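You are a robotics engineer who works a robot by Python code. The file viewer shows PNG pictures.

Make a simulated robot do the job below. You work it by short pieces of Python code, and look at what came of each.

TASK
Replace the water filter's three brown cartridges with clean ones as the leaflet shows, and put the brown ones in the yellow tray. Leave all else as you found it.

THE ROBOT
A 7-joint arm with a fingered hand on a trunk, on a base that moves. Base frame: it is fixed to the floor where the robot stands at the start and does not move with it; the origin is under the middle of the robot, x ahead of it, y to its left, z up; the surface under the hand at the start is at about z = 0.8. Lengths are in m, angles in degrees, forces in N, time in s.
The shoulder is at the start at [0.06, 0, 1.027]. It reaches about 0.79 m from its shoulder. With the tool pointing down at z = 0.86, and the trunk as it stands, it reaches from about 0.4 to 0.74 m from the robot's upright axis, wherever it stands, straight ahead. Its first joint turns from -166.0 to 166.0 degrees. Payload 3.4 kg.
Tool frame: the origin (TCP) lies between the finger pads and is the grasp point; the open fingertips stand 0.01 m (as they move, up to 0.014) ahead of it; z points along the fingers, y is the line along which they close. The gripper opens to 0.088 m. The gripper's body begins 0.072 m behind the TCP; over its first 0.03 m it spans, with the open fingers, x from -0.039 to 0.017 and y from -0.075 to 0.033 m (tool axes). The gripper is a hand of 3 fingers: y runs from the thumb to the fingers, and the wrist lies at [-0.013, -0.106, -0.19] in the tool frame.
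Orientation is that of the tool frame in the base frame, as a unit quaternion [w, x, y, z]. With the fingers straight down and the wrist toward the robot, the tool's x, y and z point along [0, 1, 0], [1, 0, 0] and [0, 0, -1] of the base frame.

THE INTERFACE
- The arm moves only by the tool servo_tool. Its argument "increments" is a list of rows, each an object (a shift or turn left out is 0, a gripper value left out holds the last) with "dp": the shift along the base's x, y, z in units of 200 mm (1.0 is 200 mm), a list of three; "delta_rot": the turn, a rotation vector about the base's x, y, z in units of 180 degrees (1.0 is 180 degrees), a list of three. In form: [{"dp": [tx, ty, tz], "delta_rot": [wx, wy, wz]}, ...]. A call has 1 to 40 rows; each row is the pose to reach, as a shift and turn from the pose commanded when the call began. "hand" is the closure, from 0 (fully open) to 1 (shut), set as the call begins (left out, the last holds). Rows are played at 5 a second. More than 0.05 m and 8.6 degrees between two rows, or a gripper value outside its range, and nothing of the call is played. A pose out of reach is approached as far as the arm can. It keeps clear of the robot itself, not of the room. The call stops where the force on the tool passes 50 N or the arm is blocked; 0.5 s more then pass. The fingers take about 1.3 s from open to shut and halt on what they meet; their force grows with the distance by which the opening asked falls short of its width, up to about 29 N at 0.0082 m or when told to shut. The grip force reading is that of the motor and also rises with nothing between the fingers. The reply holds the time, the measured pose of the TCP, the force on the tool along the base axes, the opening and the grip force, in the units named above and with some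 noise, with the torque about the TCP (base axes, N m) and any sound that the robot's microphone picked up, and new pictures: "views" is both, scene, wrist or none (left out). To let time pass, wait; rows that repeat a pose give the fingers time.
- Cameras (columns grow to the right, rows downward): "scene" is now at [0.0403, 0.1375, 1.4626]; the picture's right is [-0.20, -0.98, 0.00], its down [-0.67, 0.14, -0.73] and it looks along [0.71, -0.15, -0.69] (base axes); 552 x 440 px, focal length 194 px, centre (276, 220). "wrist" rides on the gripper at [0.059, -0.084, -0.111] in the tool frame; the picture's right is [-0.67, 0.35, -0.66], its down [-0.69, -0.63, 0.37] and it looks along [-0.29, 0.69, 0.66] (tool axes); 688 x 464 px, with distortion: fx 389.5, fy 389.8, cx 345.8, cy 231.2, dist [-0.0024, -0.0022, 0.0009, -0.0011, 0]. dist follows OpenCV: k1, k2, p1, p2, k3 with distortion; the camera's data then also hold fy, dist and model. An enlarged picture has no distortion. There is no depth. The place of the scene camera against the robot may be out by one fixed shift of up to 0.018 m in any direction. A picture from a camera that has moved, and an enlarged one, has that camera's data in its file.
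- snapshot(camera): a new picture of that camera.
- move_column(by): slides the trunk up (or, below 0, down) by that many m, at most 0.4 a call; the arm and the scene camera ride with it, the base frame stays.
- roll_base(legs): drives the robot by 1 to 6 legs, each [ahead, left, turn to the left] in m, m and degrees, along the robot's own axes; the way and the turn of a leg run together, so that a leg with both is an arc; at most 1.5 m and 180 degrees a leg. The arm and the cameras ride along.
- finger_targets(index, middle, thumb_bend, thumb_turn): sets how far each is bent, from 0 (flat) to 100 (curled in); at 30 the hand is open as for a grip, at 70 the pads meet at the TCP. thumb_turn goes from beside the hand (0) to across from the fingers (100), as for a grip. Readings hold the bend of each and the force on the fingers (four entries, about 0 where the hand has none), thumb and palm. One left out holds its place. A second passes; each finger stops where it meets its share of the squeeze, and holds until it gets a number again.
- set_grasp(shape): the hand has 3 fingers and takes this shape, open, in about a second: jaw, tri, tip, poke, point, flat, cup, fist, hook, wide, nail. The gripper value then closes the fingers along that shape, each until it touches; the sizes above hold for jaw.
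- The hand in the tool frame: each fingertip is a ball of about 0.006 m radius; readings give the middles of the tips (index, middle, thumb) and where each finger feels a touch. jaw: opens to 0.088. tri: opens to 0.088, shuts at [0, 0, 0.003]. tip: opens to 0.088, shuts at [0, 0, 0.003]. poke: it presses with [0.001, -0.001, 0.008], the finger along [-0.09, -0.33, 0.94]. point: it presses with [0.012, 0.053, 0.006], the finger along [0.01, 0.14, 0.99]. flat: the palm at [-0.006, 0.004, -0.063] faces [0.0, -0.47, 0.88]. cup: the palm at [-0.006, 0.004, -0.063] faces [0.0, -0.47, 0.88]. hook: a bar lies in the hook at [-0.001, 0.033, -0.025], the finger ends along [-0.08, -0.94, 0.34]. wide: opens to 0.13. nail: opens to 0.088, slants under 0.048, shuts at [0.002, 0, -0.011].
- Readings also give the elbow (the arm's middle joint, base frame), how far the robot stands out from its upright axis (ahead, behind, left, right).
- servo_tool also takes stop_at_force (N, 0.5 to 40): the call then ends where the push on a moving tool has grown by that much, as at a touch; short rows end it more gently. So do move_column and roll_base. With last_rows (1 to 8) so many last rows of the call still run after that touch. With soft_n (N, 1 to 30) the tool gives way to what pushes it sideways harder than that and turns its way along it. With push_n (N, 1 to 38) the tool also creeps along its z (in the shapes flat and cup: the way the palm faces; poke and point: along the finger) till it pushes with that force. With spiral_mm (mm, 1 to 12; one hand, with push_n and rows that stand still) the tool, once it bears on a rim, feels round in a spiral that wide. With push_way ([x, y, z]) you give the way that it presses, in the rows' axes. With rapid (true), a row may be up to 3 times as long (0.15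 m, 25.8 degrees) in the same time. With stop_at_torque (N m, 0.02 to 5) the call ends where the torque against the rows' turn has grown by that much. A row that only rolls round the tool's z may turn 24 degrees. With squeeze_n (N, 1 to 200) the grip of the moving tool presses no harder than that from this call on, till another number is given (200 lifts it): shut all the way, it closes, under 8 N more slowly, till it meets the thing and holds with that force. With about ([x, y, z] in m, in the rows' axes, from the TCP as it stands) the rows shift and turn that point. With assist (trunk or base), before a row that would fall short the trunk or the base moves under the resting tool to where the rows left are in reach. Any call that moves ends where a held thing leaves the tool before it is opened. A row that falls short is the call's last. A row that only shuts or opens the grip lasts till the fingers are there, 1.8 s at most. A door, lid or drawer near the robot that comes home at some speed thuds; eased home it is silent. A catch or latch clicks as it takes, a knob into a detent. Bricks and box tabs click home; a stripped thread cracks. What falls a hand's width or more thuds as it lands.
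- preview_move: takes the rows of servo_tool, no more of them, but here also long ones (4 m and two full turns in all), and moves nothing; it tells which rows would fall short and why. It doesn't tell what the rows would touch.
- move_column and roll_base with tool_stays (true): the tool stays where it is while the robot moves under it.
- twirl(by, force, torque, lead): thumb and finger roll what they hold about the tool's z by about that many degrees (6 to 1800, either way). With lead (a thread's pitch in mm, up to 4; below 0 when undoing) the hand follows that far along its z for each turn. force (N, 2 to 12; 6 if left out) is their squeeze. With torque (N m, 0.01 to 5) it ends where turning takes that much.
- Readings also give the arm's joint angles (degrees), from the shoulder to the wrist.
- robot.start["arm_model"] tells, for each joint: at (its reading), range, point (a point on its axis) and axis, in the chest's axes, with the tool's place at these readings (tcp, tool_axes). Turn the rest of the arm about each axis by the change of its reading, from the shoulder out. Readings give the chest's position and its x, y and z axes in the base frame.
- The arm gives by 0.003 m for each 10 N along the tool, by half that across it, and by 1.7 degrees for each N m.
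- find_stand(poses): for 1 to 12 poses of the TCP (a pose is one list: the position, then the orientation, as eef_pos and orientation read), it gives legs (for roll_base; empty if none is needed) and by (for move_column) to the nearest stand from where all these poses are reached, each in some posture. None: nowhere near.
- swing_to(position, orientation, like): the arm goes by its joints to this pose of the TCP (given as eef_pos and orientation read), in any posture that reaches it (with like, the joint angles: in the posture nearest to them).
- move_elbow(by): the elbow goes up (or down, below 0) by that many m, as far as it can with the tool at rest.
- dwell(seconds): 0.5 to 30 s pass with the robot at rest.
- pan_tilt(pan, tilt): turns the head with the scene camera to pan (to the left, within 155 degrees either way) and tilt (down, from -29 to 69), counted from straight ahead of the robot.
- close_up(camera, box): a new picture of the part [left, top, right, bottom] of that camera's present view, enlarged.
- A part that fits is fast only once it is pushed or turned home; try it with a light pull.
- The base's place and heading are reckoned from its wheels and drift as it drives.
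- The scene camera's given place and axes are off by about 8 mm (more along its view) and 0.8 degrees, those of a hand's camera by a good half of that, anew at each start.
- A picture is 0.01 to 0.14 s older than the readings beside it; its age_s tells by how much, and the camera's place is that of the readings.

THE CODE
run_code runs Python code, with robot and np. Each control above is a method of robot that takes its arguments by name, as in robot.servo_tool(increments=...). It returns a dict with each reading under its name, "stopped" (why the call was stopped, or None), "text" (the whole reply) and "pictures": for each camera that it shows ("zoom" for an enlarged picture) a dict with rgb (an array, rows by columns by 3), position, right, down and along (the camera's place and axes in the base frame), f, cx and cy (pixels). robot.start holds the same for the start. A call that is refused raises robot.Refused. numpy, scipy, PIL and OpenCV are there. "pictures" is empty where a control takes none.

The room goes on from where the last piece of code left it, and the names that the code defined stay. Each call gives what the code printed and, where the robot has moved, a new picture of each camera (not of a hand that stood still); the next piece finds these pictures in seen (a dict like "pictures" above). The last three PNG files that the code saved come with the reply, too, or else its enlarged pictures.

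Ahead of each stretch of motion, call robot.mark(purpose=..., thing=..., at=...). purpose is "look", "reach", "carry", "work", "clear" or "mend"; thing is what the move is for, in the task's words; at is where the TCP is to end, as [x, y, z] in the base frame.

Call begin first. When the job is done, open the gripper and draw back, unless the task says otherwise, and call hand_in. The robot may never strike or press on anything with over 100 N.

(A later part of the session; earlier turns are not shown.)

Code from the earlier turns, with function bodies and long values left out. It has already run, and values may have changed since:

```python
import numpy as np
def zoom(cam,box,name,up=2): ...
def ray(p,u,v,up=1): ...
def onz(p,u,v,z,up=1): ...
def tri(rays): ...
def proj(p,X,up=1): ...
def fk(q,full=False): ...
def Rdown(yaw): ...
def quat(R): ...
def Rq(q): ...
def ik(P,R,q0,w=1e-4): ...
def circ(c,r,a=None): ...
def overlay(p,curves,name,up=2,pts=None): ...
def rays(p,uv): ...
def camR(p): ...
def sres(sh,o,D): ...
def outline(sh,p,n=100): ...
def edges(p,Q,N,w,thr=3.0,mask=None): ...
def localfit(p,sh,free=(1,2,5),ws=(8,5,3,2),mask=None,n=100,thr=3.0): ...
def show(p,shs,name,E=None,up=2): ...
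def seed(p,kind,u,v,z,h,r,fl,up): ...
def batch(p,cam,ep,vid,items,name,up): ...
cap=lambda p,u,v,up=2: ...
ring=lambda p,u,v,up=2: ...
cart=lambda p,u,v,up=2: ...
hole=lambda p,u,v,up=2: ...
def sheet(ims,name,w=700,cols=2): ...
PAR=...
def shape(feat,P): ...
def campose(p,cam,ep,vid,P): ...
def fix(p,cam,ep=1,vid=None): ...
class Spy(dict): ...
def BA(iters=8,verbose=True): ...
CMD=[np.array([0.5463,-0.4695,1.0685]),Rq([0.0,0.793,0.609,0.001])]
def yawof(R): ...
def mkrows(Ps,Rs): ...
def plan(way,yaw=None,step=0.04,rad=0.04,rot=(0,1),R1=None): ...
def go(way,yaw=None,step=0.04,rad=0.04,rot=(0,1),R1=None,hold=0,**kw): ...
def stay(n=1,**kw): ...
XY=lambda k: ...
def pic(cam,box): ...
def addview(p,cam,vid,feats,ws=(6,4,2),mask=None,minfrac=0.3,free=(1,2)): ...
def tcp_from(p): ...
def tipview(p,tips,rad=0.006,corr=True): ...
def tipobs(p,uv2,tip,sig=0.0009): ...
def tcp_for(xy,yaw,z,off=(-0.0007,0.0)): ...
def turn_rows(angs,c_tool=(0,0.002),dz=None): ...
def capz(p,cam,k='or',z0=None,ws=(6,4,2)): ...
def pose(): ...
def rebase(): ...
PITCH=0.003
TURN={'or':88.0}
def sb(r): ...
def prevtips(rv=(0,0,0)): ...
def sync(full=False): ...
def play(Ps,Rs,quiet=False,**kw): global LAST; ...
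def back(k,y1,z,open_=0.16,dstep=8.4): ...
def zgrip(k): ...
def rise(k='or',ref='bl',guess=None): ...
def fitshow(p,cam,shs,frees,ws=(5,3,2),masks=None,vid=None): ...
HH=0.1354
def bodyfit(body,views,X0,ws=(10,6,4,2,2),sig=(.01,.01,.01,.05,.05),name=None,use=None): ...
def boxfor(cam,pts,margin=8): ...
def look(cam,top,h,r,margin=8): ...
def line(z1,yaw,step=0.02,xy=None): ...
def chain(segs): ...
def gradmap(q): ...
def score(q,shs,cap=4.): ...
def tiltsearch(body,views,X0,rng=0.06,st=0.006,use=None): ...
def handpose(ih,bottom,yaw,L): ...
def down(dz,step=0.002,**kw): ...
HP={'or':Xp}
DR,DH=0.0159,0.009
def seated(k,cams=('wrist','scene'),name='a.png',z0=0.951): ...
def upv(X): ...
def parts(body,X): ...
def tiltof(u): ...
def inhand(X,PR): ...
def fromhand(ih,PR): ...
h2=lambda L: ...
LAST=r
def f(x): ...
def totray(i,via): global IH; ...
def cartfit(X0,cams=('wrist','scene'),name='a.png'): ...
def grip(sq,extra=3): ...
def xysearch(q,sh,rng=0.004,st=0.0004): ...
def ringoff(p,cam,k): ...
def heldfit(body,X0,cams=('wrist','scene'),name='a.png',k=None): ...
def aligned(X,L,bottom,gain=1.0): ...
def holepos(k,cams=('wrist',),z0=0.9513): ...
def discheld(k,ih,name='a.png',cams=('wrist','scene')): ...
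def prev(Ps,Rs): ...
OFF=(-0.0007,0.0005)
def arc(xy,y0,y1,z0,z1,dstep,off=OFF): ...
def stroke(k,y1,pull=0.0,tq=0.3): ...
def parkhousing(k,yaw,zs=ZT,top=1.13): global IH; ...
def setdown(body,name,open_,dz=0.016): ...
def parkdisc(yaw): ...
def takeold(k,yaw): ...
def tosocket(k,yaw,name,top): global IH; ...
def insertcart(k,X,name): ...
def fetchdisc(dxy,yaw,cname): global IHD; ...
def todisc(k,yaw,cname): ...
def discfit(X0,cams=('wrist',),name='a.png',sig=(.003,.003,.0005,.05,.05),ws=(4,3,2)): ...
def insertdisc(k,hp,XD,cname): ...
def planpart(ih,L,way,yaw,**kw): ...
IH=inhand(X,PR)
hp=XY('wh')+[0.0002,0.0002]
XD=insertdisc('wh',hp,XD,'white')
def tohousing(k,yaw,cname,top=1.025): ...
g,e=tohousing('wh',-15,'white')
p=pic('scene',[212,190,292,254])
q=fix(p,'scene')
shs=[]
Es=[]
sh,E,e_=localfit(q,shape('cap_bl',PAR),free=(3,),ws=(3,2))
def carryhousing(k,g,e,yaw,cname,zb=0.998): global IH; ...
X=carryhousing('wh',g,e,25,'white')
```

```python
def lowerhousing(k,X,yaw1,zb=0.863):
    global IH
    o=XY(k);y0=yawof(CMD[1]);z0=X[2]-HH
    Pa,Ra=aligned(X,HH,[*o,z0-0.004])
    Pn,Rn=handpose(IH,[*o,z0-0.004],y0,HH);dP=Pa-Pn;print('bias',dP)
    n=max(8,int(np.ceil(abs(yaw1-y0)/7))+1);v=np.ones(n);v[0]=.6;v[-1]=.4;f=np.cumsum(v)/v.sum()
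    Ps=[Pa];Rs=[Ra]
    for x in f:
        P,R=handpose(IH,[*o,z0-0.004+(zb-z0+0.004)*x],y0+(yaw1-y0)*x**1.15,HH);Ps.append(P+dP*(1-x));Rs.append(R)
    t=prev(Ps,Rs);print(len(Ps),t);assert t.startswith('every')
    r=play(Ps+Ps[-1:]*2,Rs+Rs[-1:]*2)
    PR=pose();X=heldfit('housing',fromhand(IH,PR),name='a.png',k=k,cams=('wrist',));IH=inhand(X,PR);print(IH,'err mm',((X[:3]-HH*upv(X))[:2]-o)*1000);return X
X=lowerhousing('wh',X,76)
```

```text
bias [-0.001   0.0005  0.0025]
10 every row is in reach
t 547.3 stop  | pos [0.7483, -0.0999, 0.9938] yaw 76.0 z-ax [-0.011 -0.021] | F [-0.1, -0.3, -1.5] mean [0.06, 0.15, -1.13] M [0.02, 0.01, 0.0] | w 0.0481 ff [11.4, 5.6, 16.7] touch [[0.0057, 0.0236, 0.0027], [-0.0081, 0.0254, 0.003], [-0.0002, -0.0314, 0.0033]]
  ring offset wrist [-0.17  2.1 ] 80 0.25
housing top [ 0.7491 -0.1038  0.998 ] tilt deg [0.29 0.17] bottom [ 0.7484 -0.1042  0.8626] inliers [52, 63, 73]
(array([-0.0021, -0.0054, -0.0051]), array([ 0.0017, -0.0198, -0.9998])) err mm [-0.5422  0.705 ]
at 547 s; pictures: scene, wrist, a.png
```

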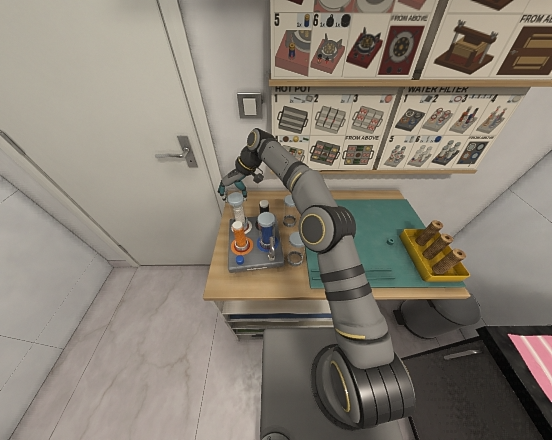

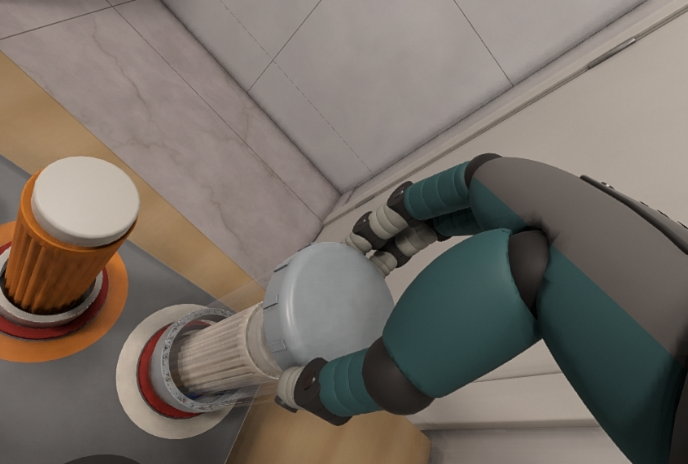

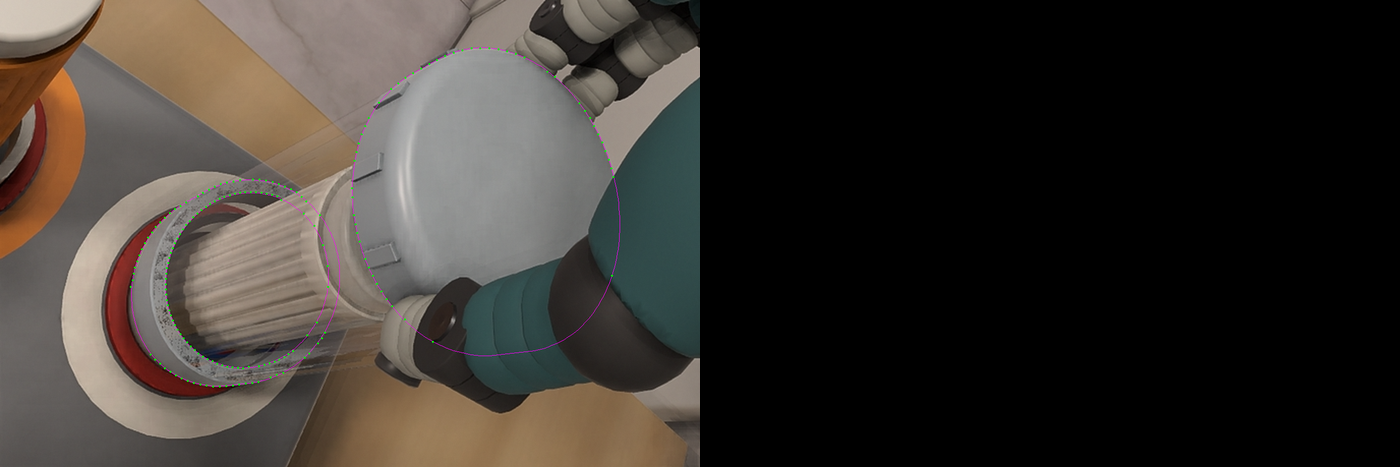

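```python
k='wh';o=XY(k)
robot.mark(purpose="carry", thing="housing into the white ring's socket", at=[float(o[0]),float(o[1]),0.983])
Pa,Ra=aligned(X,HH,[*o,0.861]);print(Pa-CMD[0])
n=6
Ps=[Pa]+[Pa-[0,0,0.0115*(i+1)/n] for i in range(n)]
r=play(Ps,[Ra]*len(Ps),stop_at_force=4)
print(r['text'])
PR=pose();X=heldfit('housing',fromhand(IH,PR),name='a.png',k=k,cams=('wrist',));print(X,inhand(X,PR),'err mm',((X[:3]-HH*upv(X))[:2]-o)*1000,'bottom',X[2]-HH)
```

```text
[-0.0001 -0.0011 -0.0016]
t 549.0 stop stopped in row 6: the force on the tool changed by as much as was aske | pos [0.7481, -0.1018, 0.9881] yaw 76.0 z-ax [-0.006 -0.019] | F [-0.2, -0.3, 0.2] mean None M [0.04, -0.03, -0.02] | w 0.0496 ff [12.6, 5.6, 17.4] touch [[0.0036, 0.0242, 0.0048], [-0.0081, 0.024, 0.0043], [0.0014, -0.0317, 0.0029]]
time_s: 549.0
eef_pos: [0.7481, -0.1018, 0.9881]
orientation: [-0.002, 0.122, 0.993, -0.01]
ft_force: [-0.2, -0.3, 0.2]
moment: [0.04, -0.03, -0.02]
gripper_width: 0.0496
gripper_force: 17.4
shape: jaw
bend: [51.0, 50.0, 46.0, 98.0]
finger forces: [12.6, 5.6, 0.0, 0.0, 17.4, 0.0]
fingertips: [[0.0048, 0.0271, 0.0037], [-0.0095, 0.0281, 0.0029], [0.0019, -0.0354, 0.0036]]
touch: [[0.0036, 0.0242, 0.0048], [-0.0081, 0.024, 0.0043], [0.0014, -0.0317, 0.0029]]
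joint angles: [-8.0, 54.5, 33.6, 41.3, 5.7, 73.4, -66.4]
elbow: [0.4324, -0.2657, 1.1558]
joints allow a turn about the tool's z of: [140.0, -10.0]
trunk travel left (down, up): [-0.499, 0.091]
robot x, y, heading: [0.1426, -0.2468, -15.0]
stands out: [0.609, 0.276, 0.349, 0.27]
chest position: [0.144, -0.2425, 1.0241]
chest axes: [[0.9665, -0.2567, 0.0], [0.2567, 0.9665, -0.0008], [0.0002, 0.0008, 1.0]]
head pan, tilt: [0.0, 48.1]
stopped in row 6: the force on the tool changed by as much as was asked; the commanded pose now lies on the row's line, as far along as the tool got
  ring offset wrist [-0.56  0.25] 87 0.42
housing top [ 0.7477 -0.1055  0.9916] tilt deg [-0.1  -0.06] bottom [ 0.748  -0.1054  0.8562] inliers [45, 74, 71]
[ 0.7477 -0.1055  0.9916 -0.0018 -0.001 ] (array([-0.0018, -0.0038, -0.0051]), array([ 0.0049, -0.0249, -0.9997])) err mm [-1.0024 -0.5355] bottom 0.8561524332913905
at 549 s; pictures: scene, wrist, a.png
```

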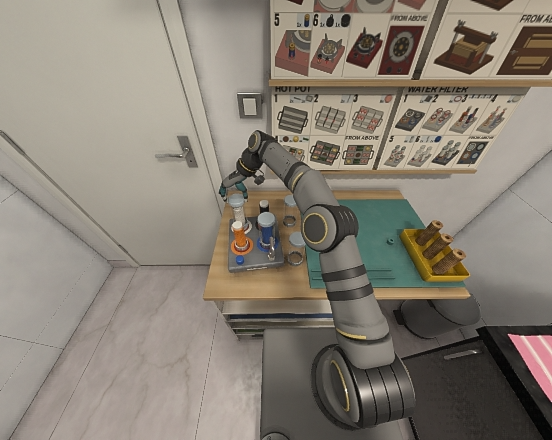

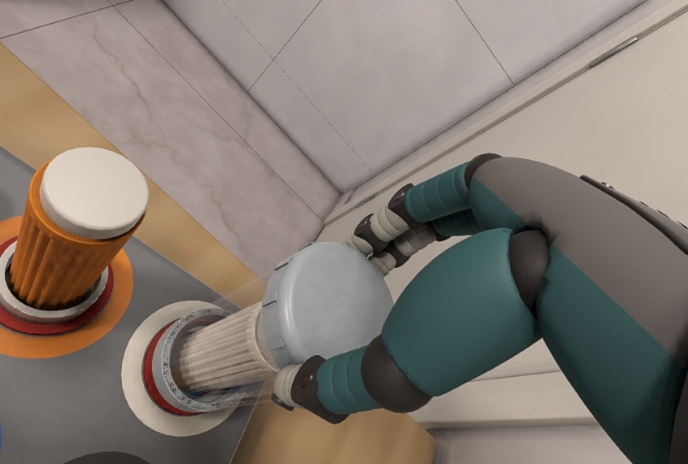

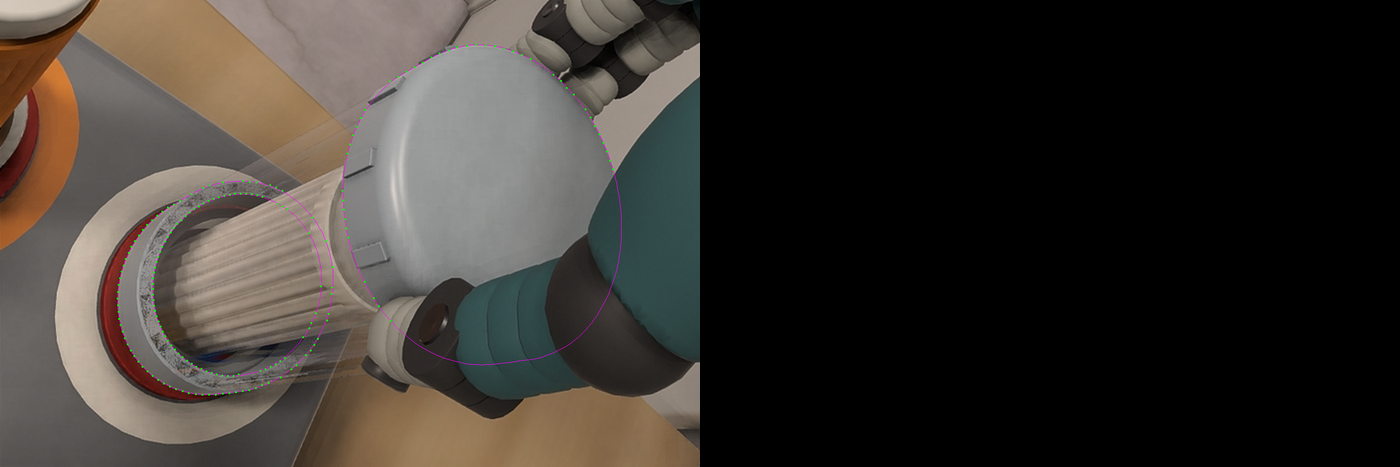

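```python
print(CMD[0])
Pa=CMD[0]+[0.001,0.0004,0.0012];Ra=CMD[1]
n=5
Ps=[Pa]+[Pa-[0,0,0.0085*(i+1)/n] for i in range(n)]
r=play(Ps,[Ra]*len(Ps),stop_at_force=4)
PR=pose();X=heldfit('housing',fromhand(IH,PR),name='a.png',k=k,cams=('wrist',));print(X,inhand(X,PR),'err mm',((X[:3]-HH*upv(X))[:2]-o)*1000,'bottom',X[2]-HH)
```

```text
[ 0.7484 -0.1014  0.9873]
t 550.4 stop stopped in row 4: the force on the tool changed by as much as was aske | pos [0.7491, -0.1009, 0.9885] yaw 75.9 z-ax [-0.009 -0.021] | F [1.0, 0.5, -0.2] mean None M [0.02, -0.01, 0.01] | w 0.0473 ff [12.3, 5.9, 17.5] touch [[0.0045, 0.0241, 0.0033], [-0.0076, 0.0237, 0.004], [0.0012, -0.0304, 0.0028]]
  ring offset wrist [-0.42  1.67] 84 0.15
housing top [ 0.7495 -0.1057  0.9926] tilt deg [ 0.67 -0.01] bottom [ 0.7479 -0.1057  0.8572] inliers [50, 73, 64]
[ 0.7495 -0.1057  0.9926  0.0117 -0.0002] (array([-0.0025, -0.0051, -0.0052]), array([-0.0056, -0.0205, -0.9998])) err mm [-1.0464 -0.8137] bottom 0.8572205803934401
at 550 s; pictures: scene, wrist, a.png
```

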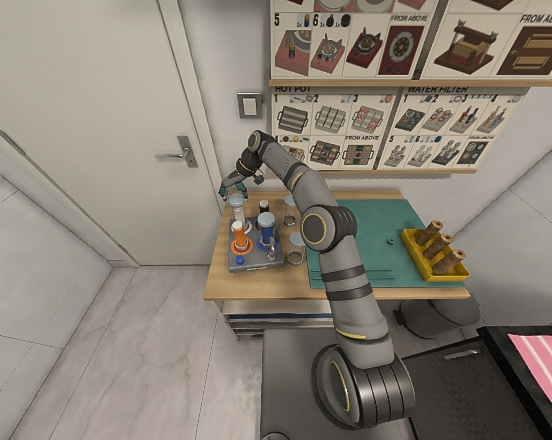

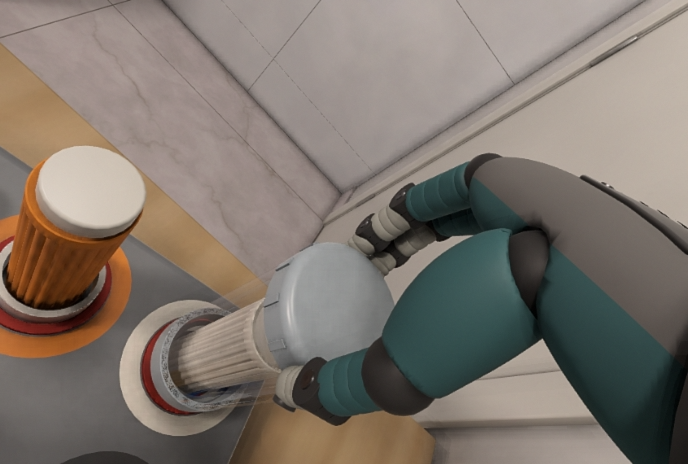

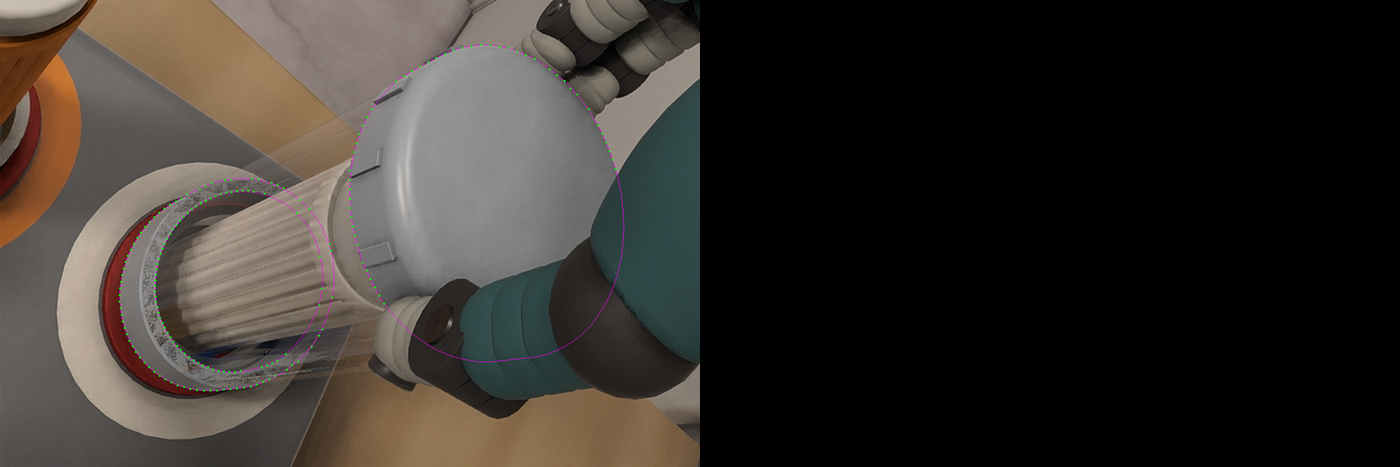

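```python
p=zoom('wrist',[130,295,250,425],'a.png')
p2=zoom('scene',[218,190,262,240],'b.png')
print(PAR)
r=robot.dwell(seconds=0.5) if False else None
print(LAST['text'])
```

```text
{'or_x': np.float64(0.6569215178931253), 'or_y': np.float64(-0.0923220722426471), 'wh_x': np.float64(0.7489713485830896), 'wh_y': np.float64(-0.10487791649855152), 'bk_x': np.float64(0.7360043580454267), 'bk_y': np.float64(-0.2000185443083548), 'bl_x': np.float64(0.6437842575740313), 'bl_y': np.float64(-0.1873451572775693), 'cap_z': np.float64(0.9788059335321436), 'cap_h': np.float64(0.01469740767865908), 'cap_r': np.float64(0.028463002799139065), 'cap_f': np.float64(0.00261193000182205), 'ring_z': np.float64(0.8399817746653314), 'ring_r': np.float64(0.04088101883093045), 'nbk_x': np.float64(0.6440146277987686), 'nbk_y': np.float64(-0.37369449688462136), 'nor_x': np.float64(0.5086090838212697), 'nor_y': np.float64(-0.4454640271508607), 'nwh_x': np.float64(0.7238203835863143), 'nwh_y': np.float64(-0.5873524529115671), 'new_z': np.float64(0.9216446155751944), 'new_h': np.float64(0.11205630995278208), 'new_r': np.float64(0.01794700541534214), 'hole_r': np.float64(0.007159510829292131), 'wrist0': np.float64(-0.0019376635132916289), 'wrist1': np.float64(-0.00021670499734100754), 'wrist2': np.float64(-0.0008424306232649825), 'wrist3': np.float64(0.002777724462904749), 'wrist4': np.float64(0.004061752380144625), 'wrist5': np.float64(-7.458258171206532e-05), 'scene0': np.float64(0.0013853332367836685), 'scene1': np.float64(0.0032024352435128904), 'scene2': np.float64(0.0007270559565922802), 'scene3': np.float64(-0.0008190718798104535), 'scene4': np.float64(0.009448497031964553), 'scene5': np.float64(0.00671005065976815), 'shift0': np.float64(0.005648053882154961), 'shift1': np.float64(-0.0023393990954237486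), 'shift2': np.float64(-0.005592978139035375), 'odo0': np.float64(0.00040604111032168576), 'odo1': np.float64(0.00037126736416121344), 'odo2': np.float64(-0.002067461631741712), 'S3_0': np.float64(2.9052494983869785e-05), 'S3_1': np.float64(-5.0747338295971714e-05), 'S3_2': np.float64(7.611960132845683e-05), 'S3_3': np.float64(0.00023017686816408314), 'S3_4': np.float64(-0.00020839387908856227), 'S3_5': np.float64(-0.0004368831678125289), 'W0_0': np.float64(1.3346970715685533e-06), 'W0_1': np.float64(-3.386667870384501e-05), 'W0_2': np.float64(-0.00042701176450392895), 'W0_3': np.float64(-9.368701028668005e-05), 'W0_4': np.float64(0.0005249449363566909), 'W0_5': np.float64(-0.00010800764105480518), 'S0_0': np.float64(-2.0992531812093232e-05), 'S0_1': np.float64(-4.0372663825637064e-05), 'S0_2': np.float64(-2.8850339899419513e-05), 'S0_3': np.float64(-0.0002280162296185802), 'S0_4': np.float64(-5.646164023462967e-05), 'S0_5': np.float64(-0.00019997521681553804), 'S1_0': np.float64(2.3710339915345106e-05), 'S1_1': np.float64(7.796088221354039e-05), 'S1_2': np.float64(-7.872973021891565e-05), 'S1_3': np.float64(8.803002132610326e-05), 'S1_4': np.float64(0.00028833852033772), 'S1_5': np.float64(0.0003189503019230047), 'W3_0': np.float64(0.00012132097420695318), 'W3_1': np.float64(-9.65780139440655e-05), 'W3_2': np.float64(-0.00024644178641969116), 'W3_3': np.float64(-0.00013603714882966304), 'W3_4': np.float64(-0.0006642835267600448), 'W3_5': np.float64(-0.0008417855840291899), 'W4_0': np.float64(0.0006920548202727224), 'W4_1': np.float64(5.541954938823511e-05), 'W4_2': np.float64(0.0009911406517542688), 'W4_3': np.float64(0.00024988195361273264), 'W4_4': np.float64(-0.0002490497785346756), 'W4_5': np.float64(-9.413968305750992e-06), 'W5_0': np.float64(-0.00042609801543380763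), 'W5_1': np.float64(-6.831369490498842e-05), 'W5_2': np.float64(-0.0002567878061699635), 'W5_3': np.float64(0.0002521060703584909), 'W5_4': np.float64(0.0009156823874921812), 'W5_5': np.float64(-0.00021503715365873708), 'W9_0': np.float64(-4.16390372989075e-05), 'W9_1': np.float64(8.480660970296897e-05), 'W9_2': np.float64(-0.0001319469164989944), 'W9_3': np.float64(-0.0003172844793555276), 'W9_4': np.float64(0.00019515793791371225), 'W9_5': np.float64(0.0004180073998512576), 'W6_0': np.float64(-6.170673286799777e-05), 'W6_1': np.float64(-4.485045799955943e-05), 'W6_2': np.float64(0.00012437945957794098), 'W6_3': np.float64(-6.820018472363713e-05), 'W6_4': np.float64(-3.175117877763324e-05), 'W6_5': np.float64(-2.9119769251513824e-05)}
time_s: 550.4
eef_pos: [0.7491, -0.1009, 0.9885]
orientation: [-0.003, 0.123, 0.992, -0.011]
ft_force: [1.0, 0.5, -0.2]
moment: [0.02, -0.01, 0.01]
gripper_width: 0.0473
gripper_force: 18.1
shape: jaw
bend: [51.0, 50.0, 47.0, 99.0]
finger forces: [12.3, 5.9, 0.0, 0.0, 17.5, 0.0]
fingertips: [[0.0041, 0.0268, 0.0027], [-0.0095, 0.0281, 0.0029], [0.0006, -0.0348, 0.0028]]
touch: [[0.0045, 0.0241, 0.0033], [-0.0076, 0.0237, 0.004], [0.0012, -0.0304, 0.0028]]
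joint angles: [-8.3, 54.9, 33.5, 40.4, 5.6, 73.8, -66.2]
elbow: [0.431, -0.2665, 1.1522]
joints allow a turn about the tool's z of: [140.0, 0.0]
trunk travel left (down, up): [-0.499, 0.091]
robot x, y, heading: [0.1426, -0.2468, -15.0]
stands out: [0.61, 0.276, 0.349, 0.27]
chest position: [0.1441, -0.2425, 1.0241]
chest axes: [[0.9665, -0.2567, -0.0001], [0.2567, 0.9665, -0.0009], [0.0003, 0.0008, 1.0]]
head pan, tilt: [0.0, 48.1]
stopped in row 4: the force on the tool changed by as much as was asked; the commanded pose now lies on the row's line, as far along as the tool got
at 550 s; pictures: a.png, b.png
```

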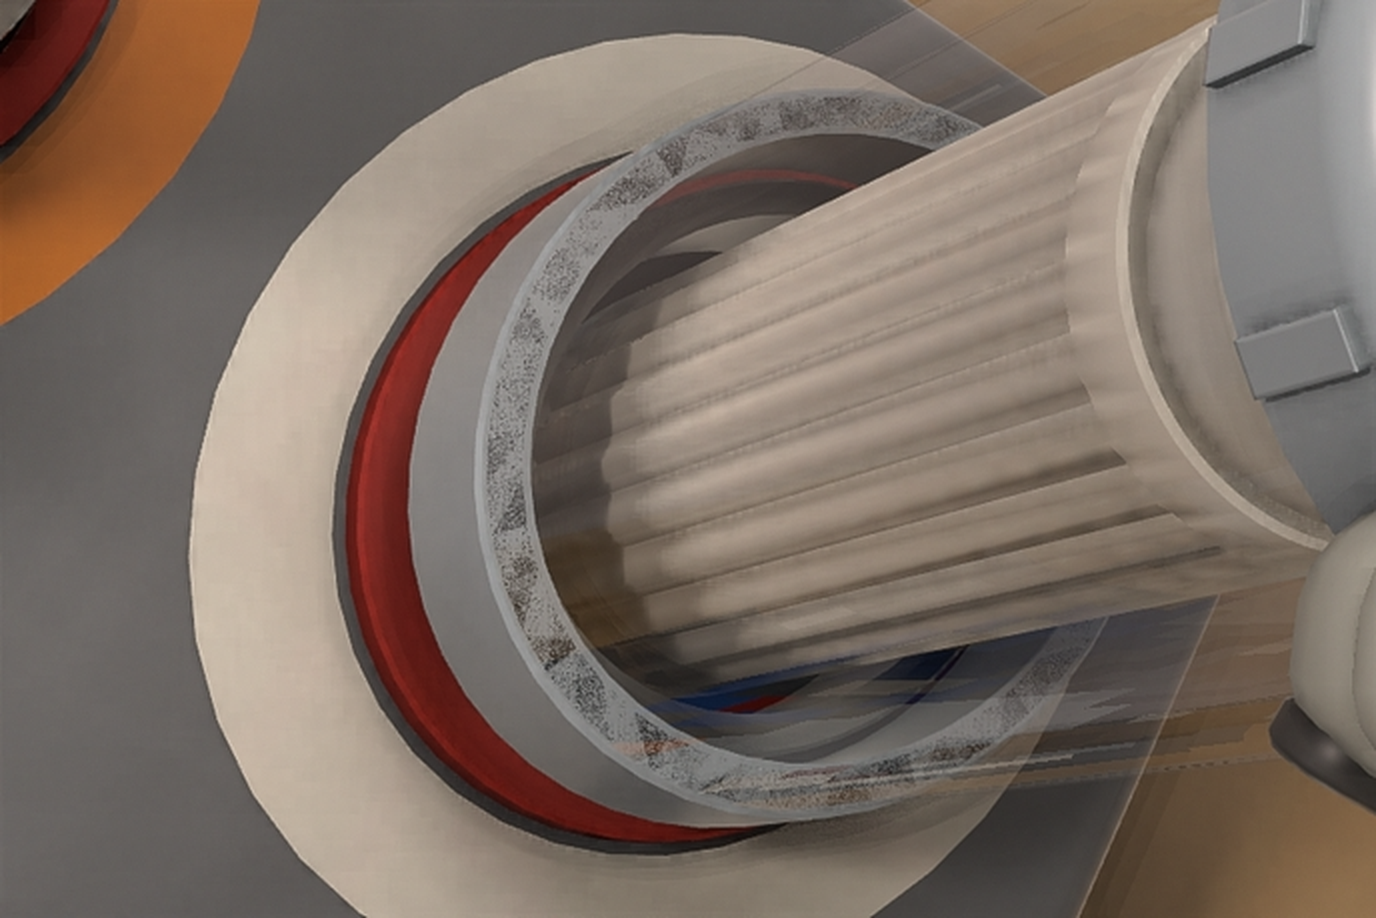

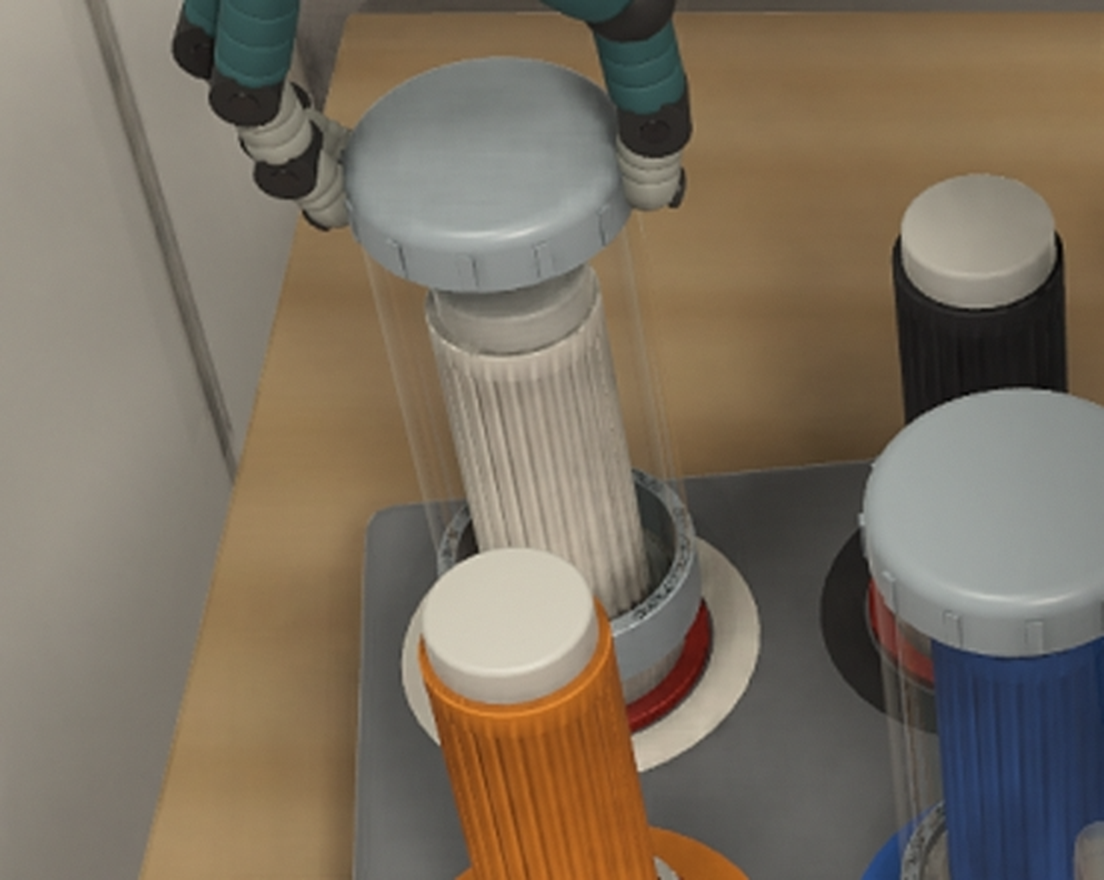

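```python
print(CMD[0])
P=CMD[0].copy();P[2]=0.991
r=play([P,P,P],[CMD[1]]*3)
for cams in [('wrist',),('wrist',),('wrist','scene')]:
    PR=pose();X=heldfit('housing',fromhand(IH,PR),name='a.png',k=k,cams=cams);print(X,inhand(X,PR),'err mm',((X[:3]-HH*upv(X))[:2]-o)*1000,'bottom',X[2]-HH)
```

```text
[ 0.7494 -0.1011  0.9875]
t 551.0 stop  | pos [0.748, -0.1019, 0.9915] yaw 75.9 z-ax [-0.011 -0.021] | F [-0.3, -0.4, -1.4] mean [0.01, -0.35, -1.14] M [0.0, 0.01, 0.01] | w 0.05 ff [11.9, 6.0, 17.2] touch [[0.0027, 0.0235, 0.0025], [-0.0083, 0.0237, 0.0042], [-0.0009, -0.0313, 0.003]]
  ring offset wrist [0.46 0.42] 83 0.18
housing top [ 0.7505 -0.106   0.9958] tilt deg [ 1.37 -0.09] bottom [ 0.7472 -0.1058  0.8604] inliers [53, 79, 65]
[ 0.7505 -0.106   0.9958  0.024  -0.0015] (array([-0.0026, -0.004 , -0.0049]), array([-0.0195, -0.0209, -0.9996])) err mm [-1.7574 -0.9198] bottom 0.8603633284951357
  ring offset wrist [0.45 0.42] 83 0.19
housing top [ 0.7505 -0.106   0.9957] tilt deg [ 1.38 -0.08] bottom [ 0.7472 -0.1058  0.8603] inliers [54, 78, 63]
[ 0.7505 -0.106   0.9957  0.0241 -0.0013] (array([-0.0026, -0.004 , -0.0049]), array([-0.0196, -0.0207, -0.9996])) err mm [-1.7548 -0.9217] bottom 0.8603414327860968
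  ring offset wrist [0.45 0.42] 82 0.19
  ring offset scene [-0.25  0.19] 62 0.25
housing top [ 0.7503 -0.1062  0.9962] tilt deg [ 1.34 -0.15] bottom [ 0.7471 -0.1059  0.8608] inliers [35, 81, 68, 78, 59, 50]
[ 0.7503 -0.1062  0.9962  0.0234 -0.0026] (array([-0.0025, -0.0043, -0.0054]), array([-0.0192, -0.022 , -0.9996])) err mm [-1.8429 -0.9892] bottom 0.8608454637814479
at 551 s; pictures: scene, wrist, a.png
```

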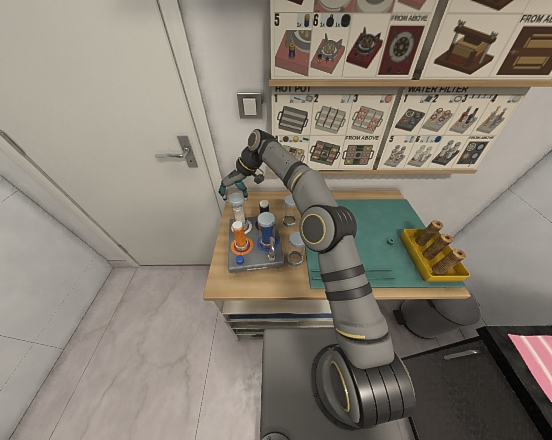

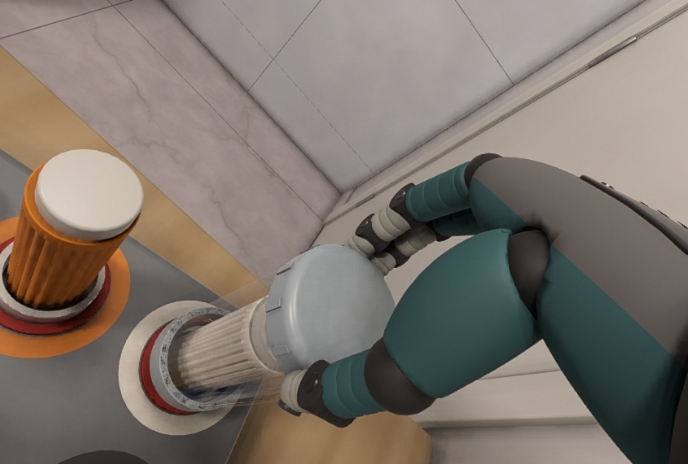

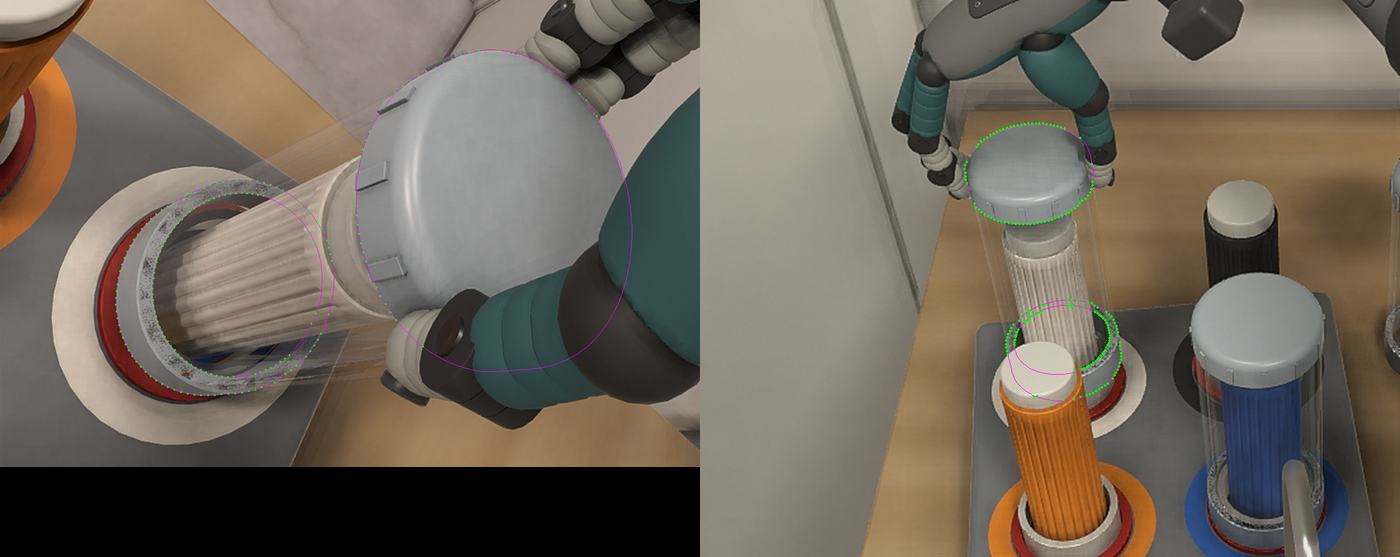

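```python
IH=inhand(X,PR)
P=CMD[0]+[0.0018,0.00095,-0.001]
r=play([P,P],[CMD[1]]*2)
for cams in [('wrist',),('wrist','scene')]:
    PR=pose();X=heldfit('housing',fromhand(IH,PR),name='a.png',k=k,cams=cams);print(X,inhand(X,PR),'err mm',((X[:3]-HH*upv(X))[:2]-o)*1000,'bottom',X[2]-HH)
```

```text
t 551.6 stop  | pos [0.7503, -0.0997, 0.9905] yaw 75.9 z-ax [-0.011 -0.021] | F [-0.2, -0.5, -0.9] mean None M [0.01, 0.03, 0.01] | w 0.0481 ff [11.9, 6.4, 17.9] touch [[0.0035, 0.0239, 0.0036], [-0.0081, 0.0251, 0.0045], [-0.0002, -0.031, 0.0017]]
  ring offset wrist [0.64 1.45] 83 0.17
housing top [ 0.7516 -0.1042  0.9939] tilt deg [ 1.46 -0.11] bottom [ 0.7481 -0.1039  0.8585] inliers [55, 70, 72]
[ 0.7516 -0.1042  0.9939  0.0256 -0.002 ] (array([-0.0019, -0.0048, -0.0049]), array([-0.0205, -0.0179, -0.9996])) err mm [-0.8369  0.9422] bottom 0.8584644434324344
  ring offset wrist [0.64 1.45] 82 0.17
  ring offset scene [-0.3   0.16] 69 0.28
housing top [ 0.7512 -0.1047  0.995 ] tilt deg [ 1.39 -0.25] bottom [ 0.7479 -0.1041  0.8596] inliers [31, 71, 78, 70, 48, 49]
[ 0.7512 -0.1047  0.995   0.0243 -0.0043] (array([-0.0016, -0.0054, -0.0061]), array([-0.0198, -0.0204, -0.9996])) err mm [-1.0724  0.762 ] bottom 0.8596271453894582
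at 552 s; pictures: scene, wrist, a.png
```

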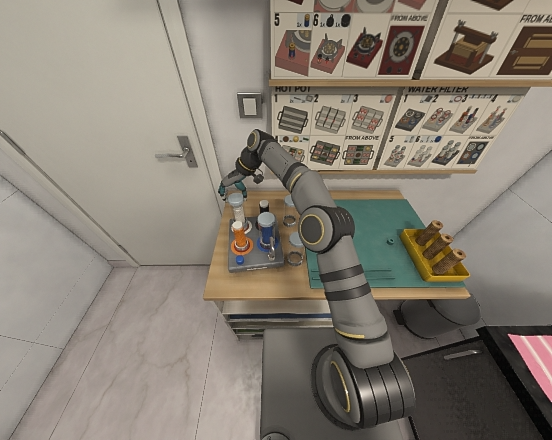

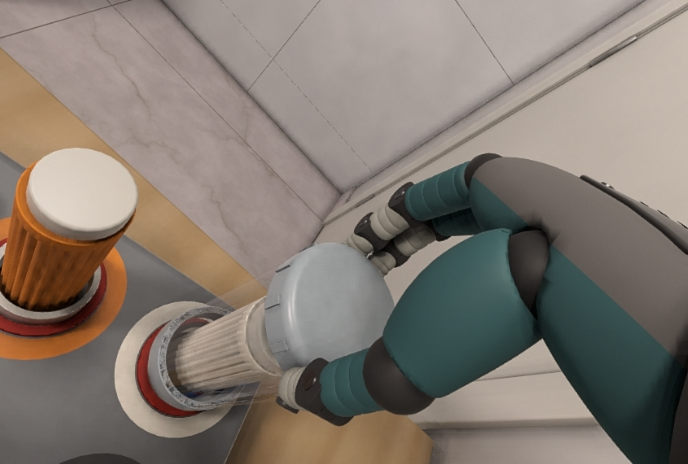

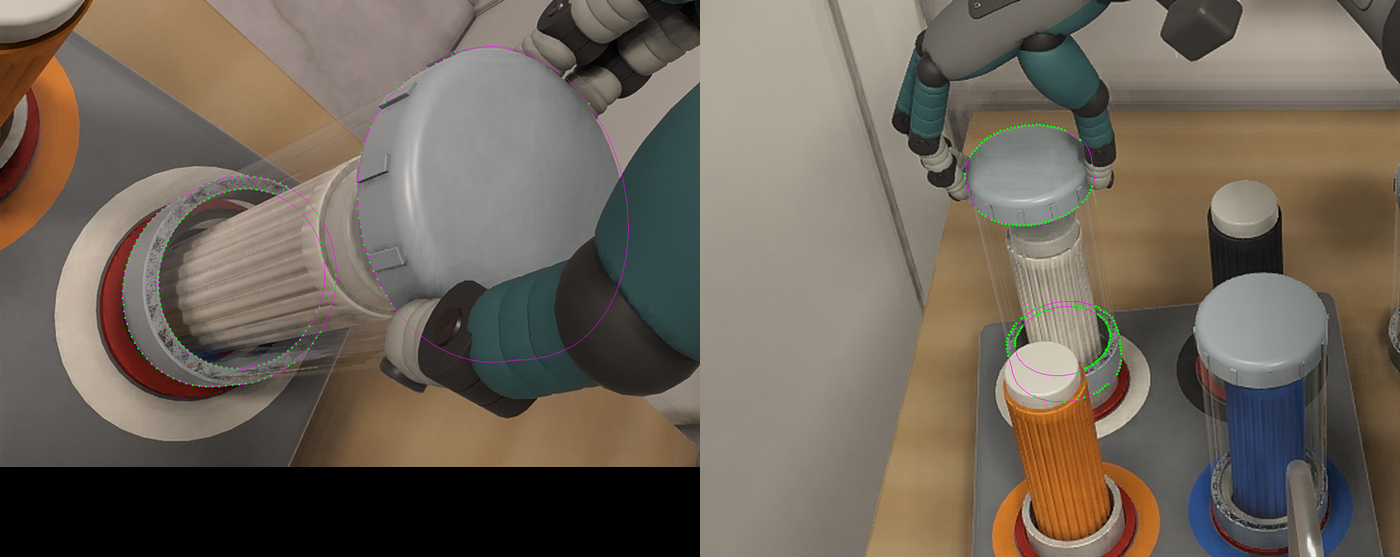

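```python
IH=inhand(X,PR)
Pa=CMD[0]+[0.0010,-0.0007,0.0003];Ra=CMD[1]
n=5
Ps=[Pa,Pa]+[Pa-[0,0,0.009*(i+1)/n] for i in range(n)]
r=play(Ps,[Ra]*len(Ps),stop_at_force=3)
for cams in [('wrist',),('wrist','scene')]:
    PR=pose();X=heldfit('housing',fromhand(IH,PR),name='a.png',k=k,cams=cams);print(X,inhand(X,PR),'err mm',((X[:3]-HH*upv(X))[:2]-o)*1000,'bottom',X[2]-HH)
```

```text
t 553.8 stop stopped in row 7: the force on the tool changed by as much as was aske | pos [0.7492, -0.1006, 0.9828] yaw 76.1 z-ax [-0.013 -0.023] | F [-5.6, -1.9, -1.2] mean None M [0.01, 0.02, 0.01] | w 0.0478 ff [11.3, 4.9, 18.8] touch [[0.0053, 0.0236, 0.0028], [-0.0079, 0.0236, 0.0026], [0.0021, -0.0313, 0.0031]]
  ring offset wrist [-0.05  0.66] 82 0.37
housing top [ 0.7491 -0.1052  0.9887] tilt deg [ 0.1  -0.11] bottom [ 0.7489 -0.105   0.8533] inliers [45, 74, 70]
[ 0.7491 -0.1052  0.9887  0.0017 -0.0019] (array([-0.0005, -0.005 , -0.0052]), array([ 0.0079, -0.0267, -0.9996])) err mm [-0.1203 -0.0744] bottom 0.8532556291611472
  ring offset wrist [-0.05  0.66] 82 0.37
  ring offset scene [0.12 0.21] 68 0.34
housing top [ 0.7493 -0.1047  0.9881] tilt deg [0.14 0.06] bottom [ 0.749  -0.1049  0.8527] inliers [47, 71, 63, 66, 50, 39]
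[ 0.7493 -0.1047  0.9881  0.0025  0.0011] (array([-0.0006, -0.0045, -0.0047]), array([ 0.0079, -0.0236, -0.9997])) err mm [ 0.007 -0.002] bottom 0.8526751762843694
at 554 s; pictures: scene, wrist, a.png
```

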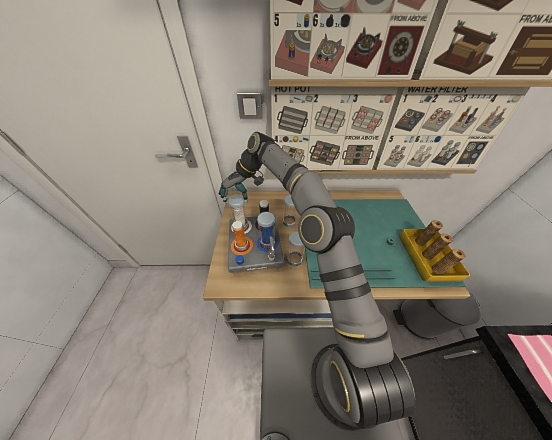

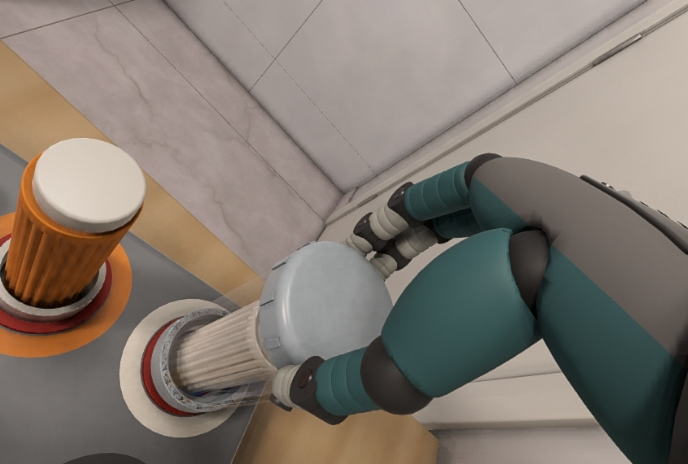

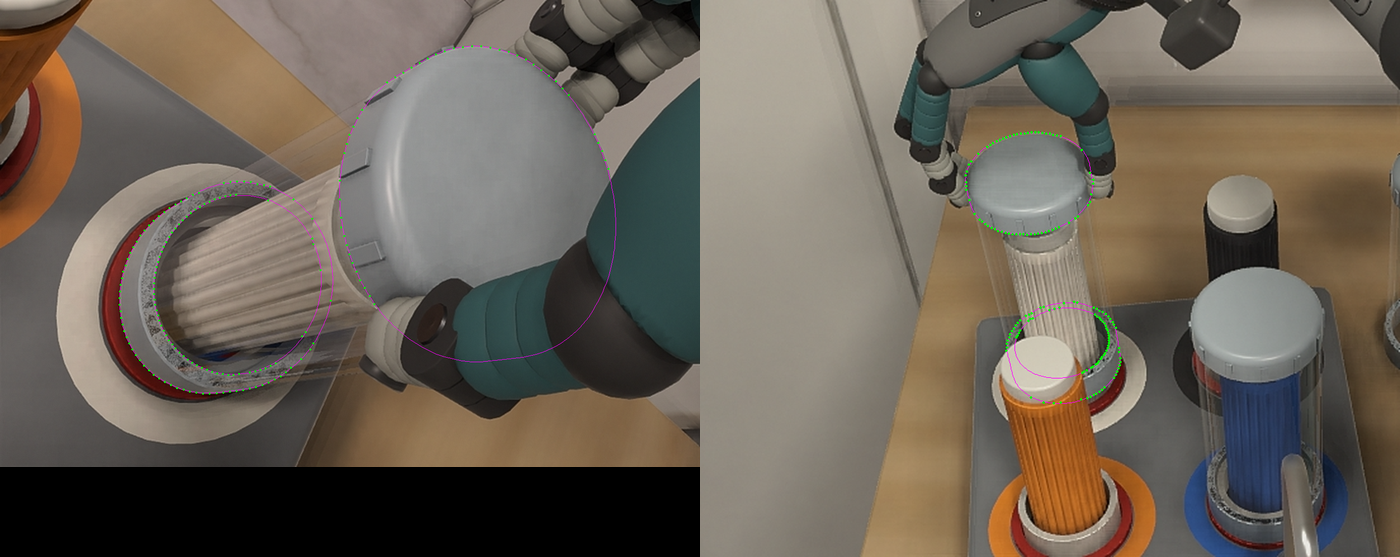

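```python
IH=inhand(X,PR);print(IH)
TURN[k]=1090.
def stroke1(k,y1,zb,push=0.0005,tq=0.3):
    o=XY(k);y0=yawof(CMD[1]);d=y1-y0
    n=max(2,int(np.ceil(abs(d)/8.2)));v=np.ones(n+1);v[0]=v[-1]=.5;f=np.cumsum(v)/v.sum()
    PRs=[handpose(IH,[*o,zb-push+PITCH*d*x/360],y0+d*x,HH) for x in f]
    Ps=[p for p,_ in PRs];Rs=[R for _,R in PRs];print(Ps[0]-CMD[0])
    t=prev(Ps,Rs);assert t.startswith('every'),t
    r=play(Ps,Rs,stop_at_torque=tq);TURN[k]+=yawof(CMD[1])-y0;return r
robot.mark(purpose="work", thing="screw the white ring's housing down", at=[float(o[0]),float(o[1]),0.9735])
r=stroke1(k,-60,X[2]-HH)
print(TURN)
PR=pose();X=heldfit('housing',fromhand(IH,PR),name='a.png',k=k,cams=('wrist','scene'));print(X,inhand(X,PR),'bottom',X[2]-HH)
```

```text
(array([-0.0006, -0.0045, -0.0047]), array([ 0.0079, -0.0236, -0.9997]))
[-0.0025  0.0002  0.001 ]
t 557.8 stop  | pos [0.7529, -0.1079, 0.9825] yaw -60.1 z-ax [0.002 0.025] | F [2.8, 2.7, 0.5] mean None M [-0.02, -0.05, 0.03] | w 0.048 ff [12.3, 5.9, 18.2] touch [[0.0049, 0.0237, 0.003], [-0.0065, 0.024, 0.0028], [0.0004, -0.0319, 0.0032]]
{'or': 1168.0, 'bk': 1125.0, 'wh': 954.0081778765338}
  ring offset wrist [-0.47 -1.01] 88 0.24
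  ring offset scene [0.6 2.4] 0 9
housing top [ 0.7491 -0.1044  0.9872] tilt deg [0.02 0.16] bottom [ 0.749  -0.1048  0.8518] inliers [47, 71, 69, 10]
[ 0.7491 -0.1044  0.9872  0.0004  0.0027] (array([ 0.0005, -0.005 , -0.0053]), array([ 0.0143, -0.0256, -0.9996])) bottom 0.8518212316673798
at 558 s; pictures: scene, wrist, a.png
```

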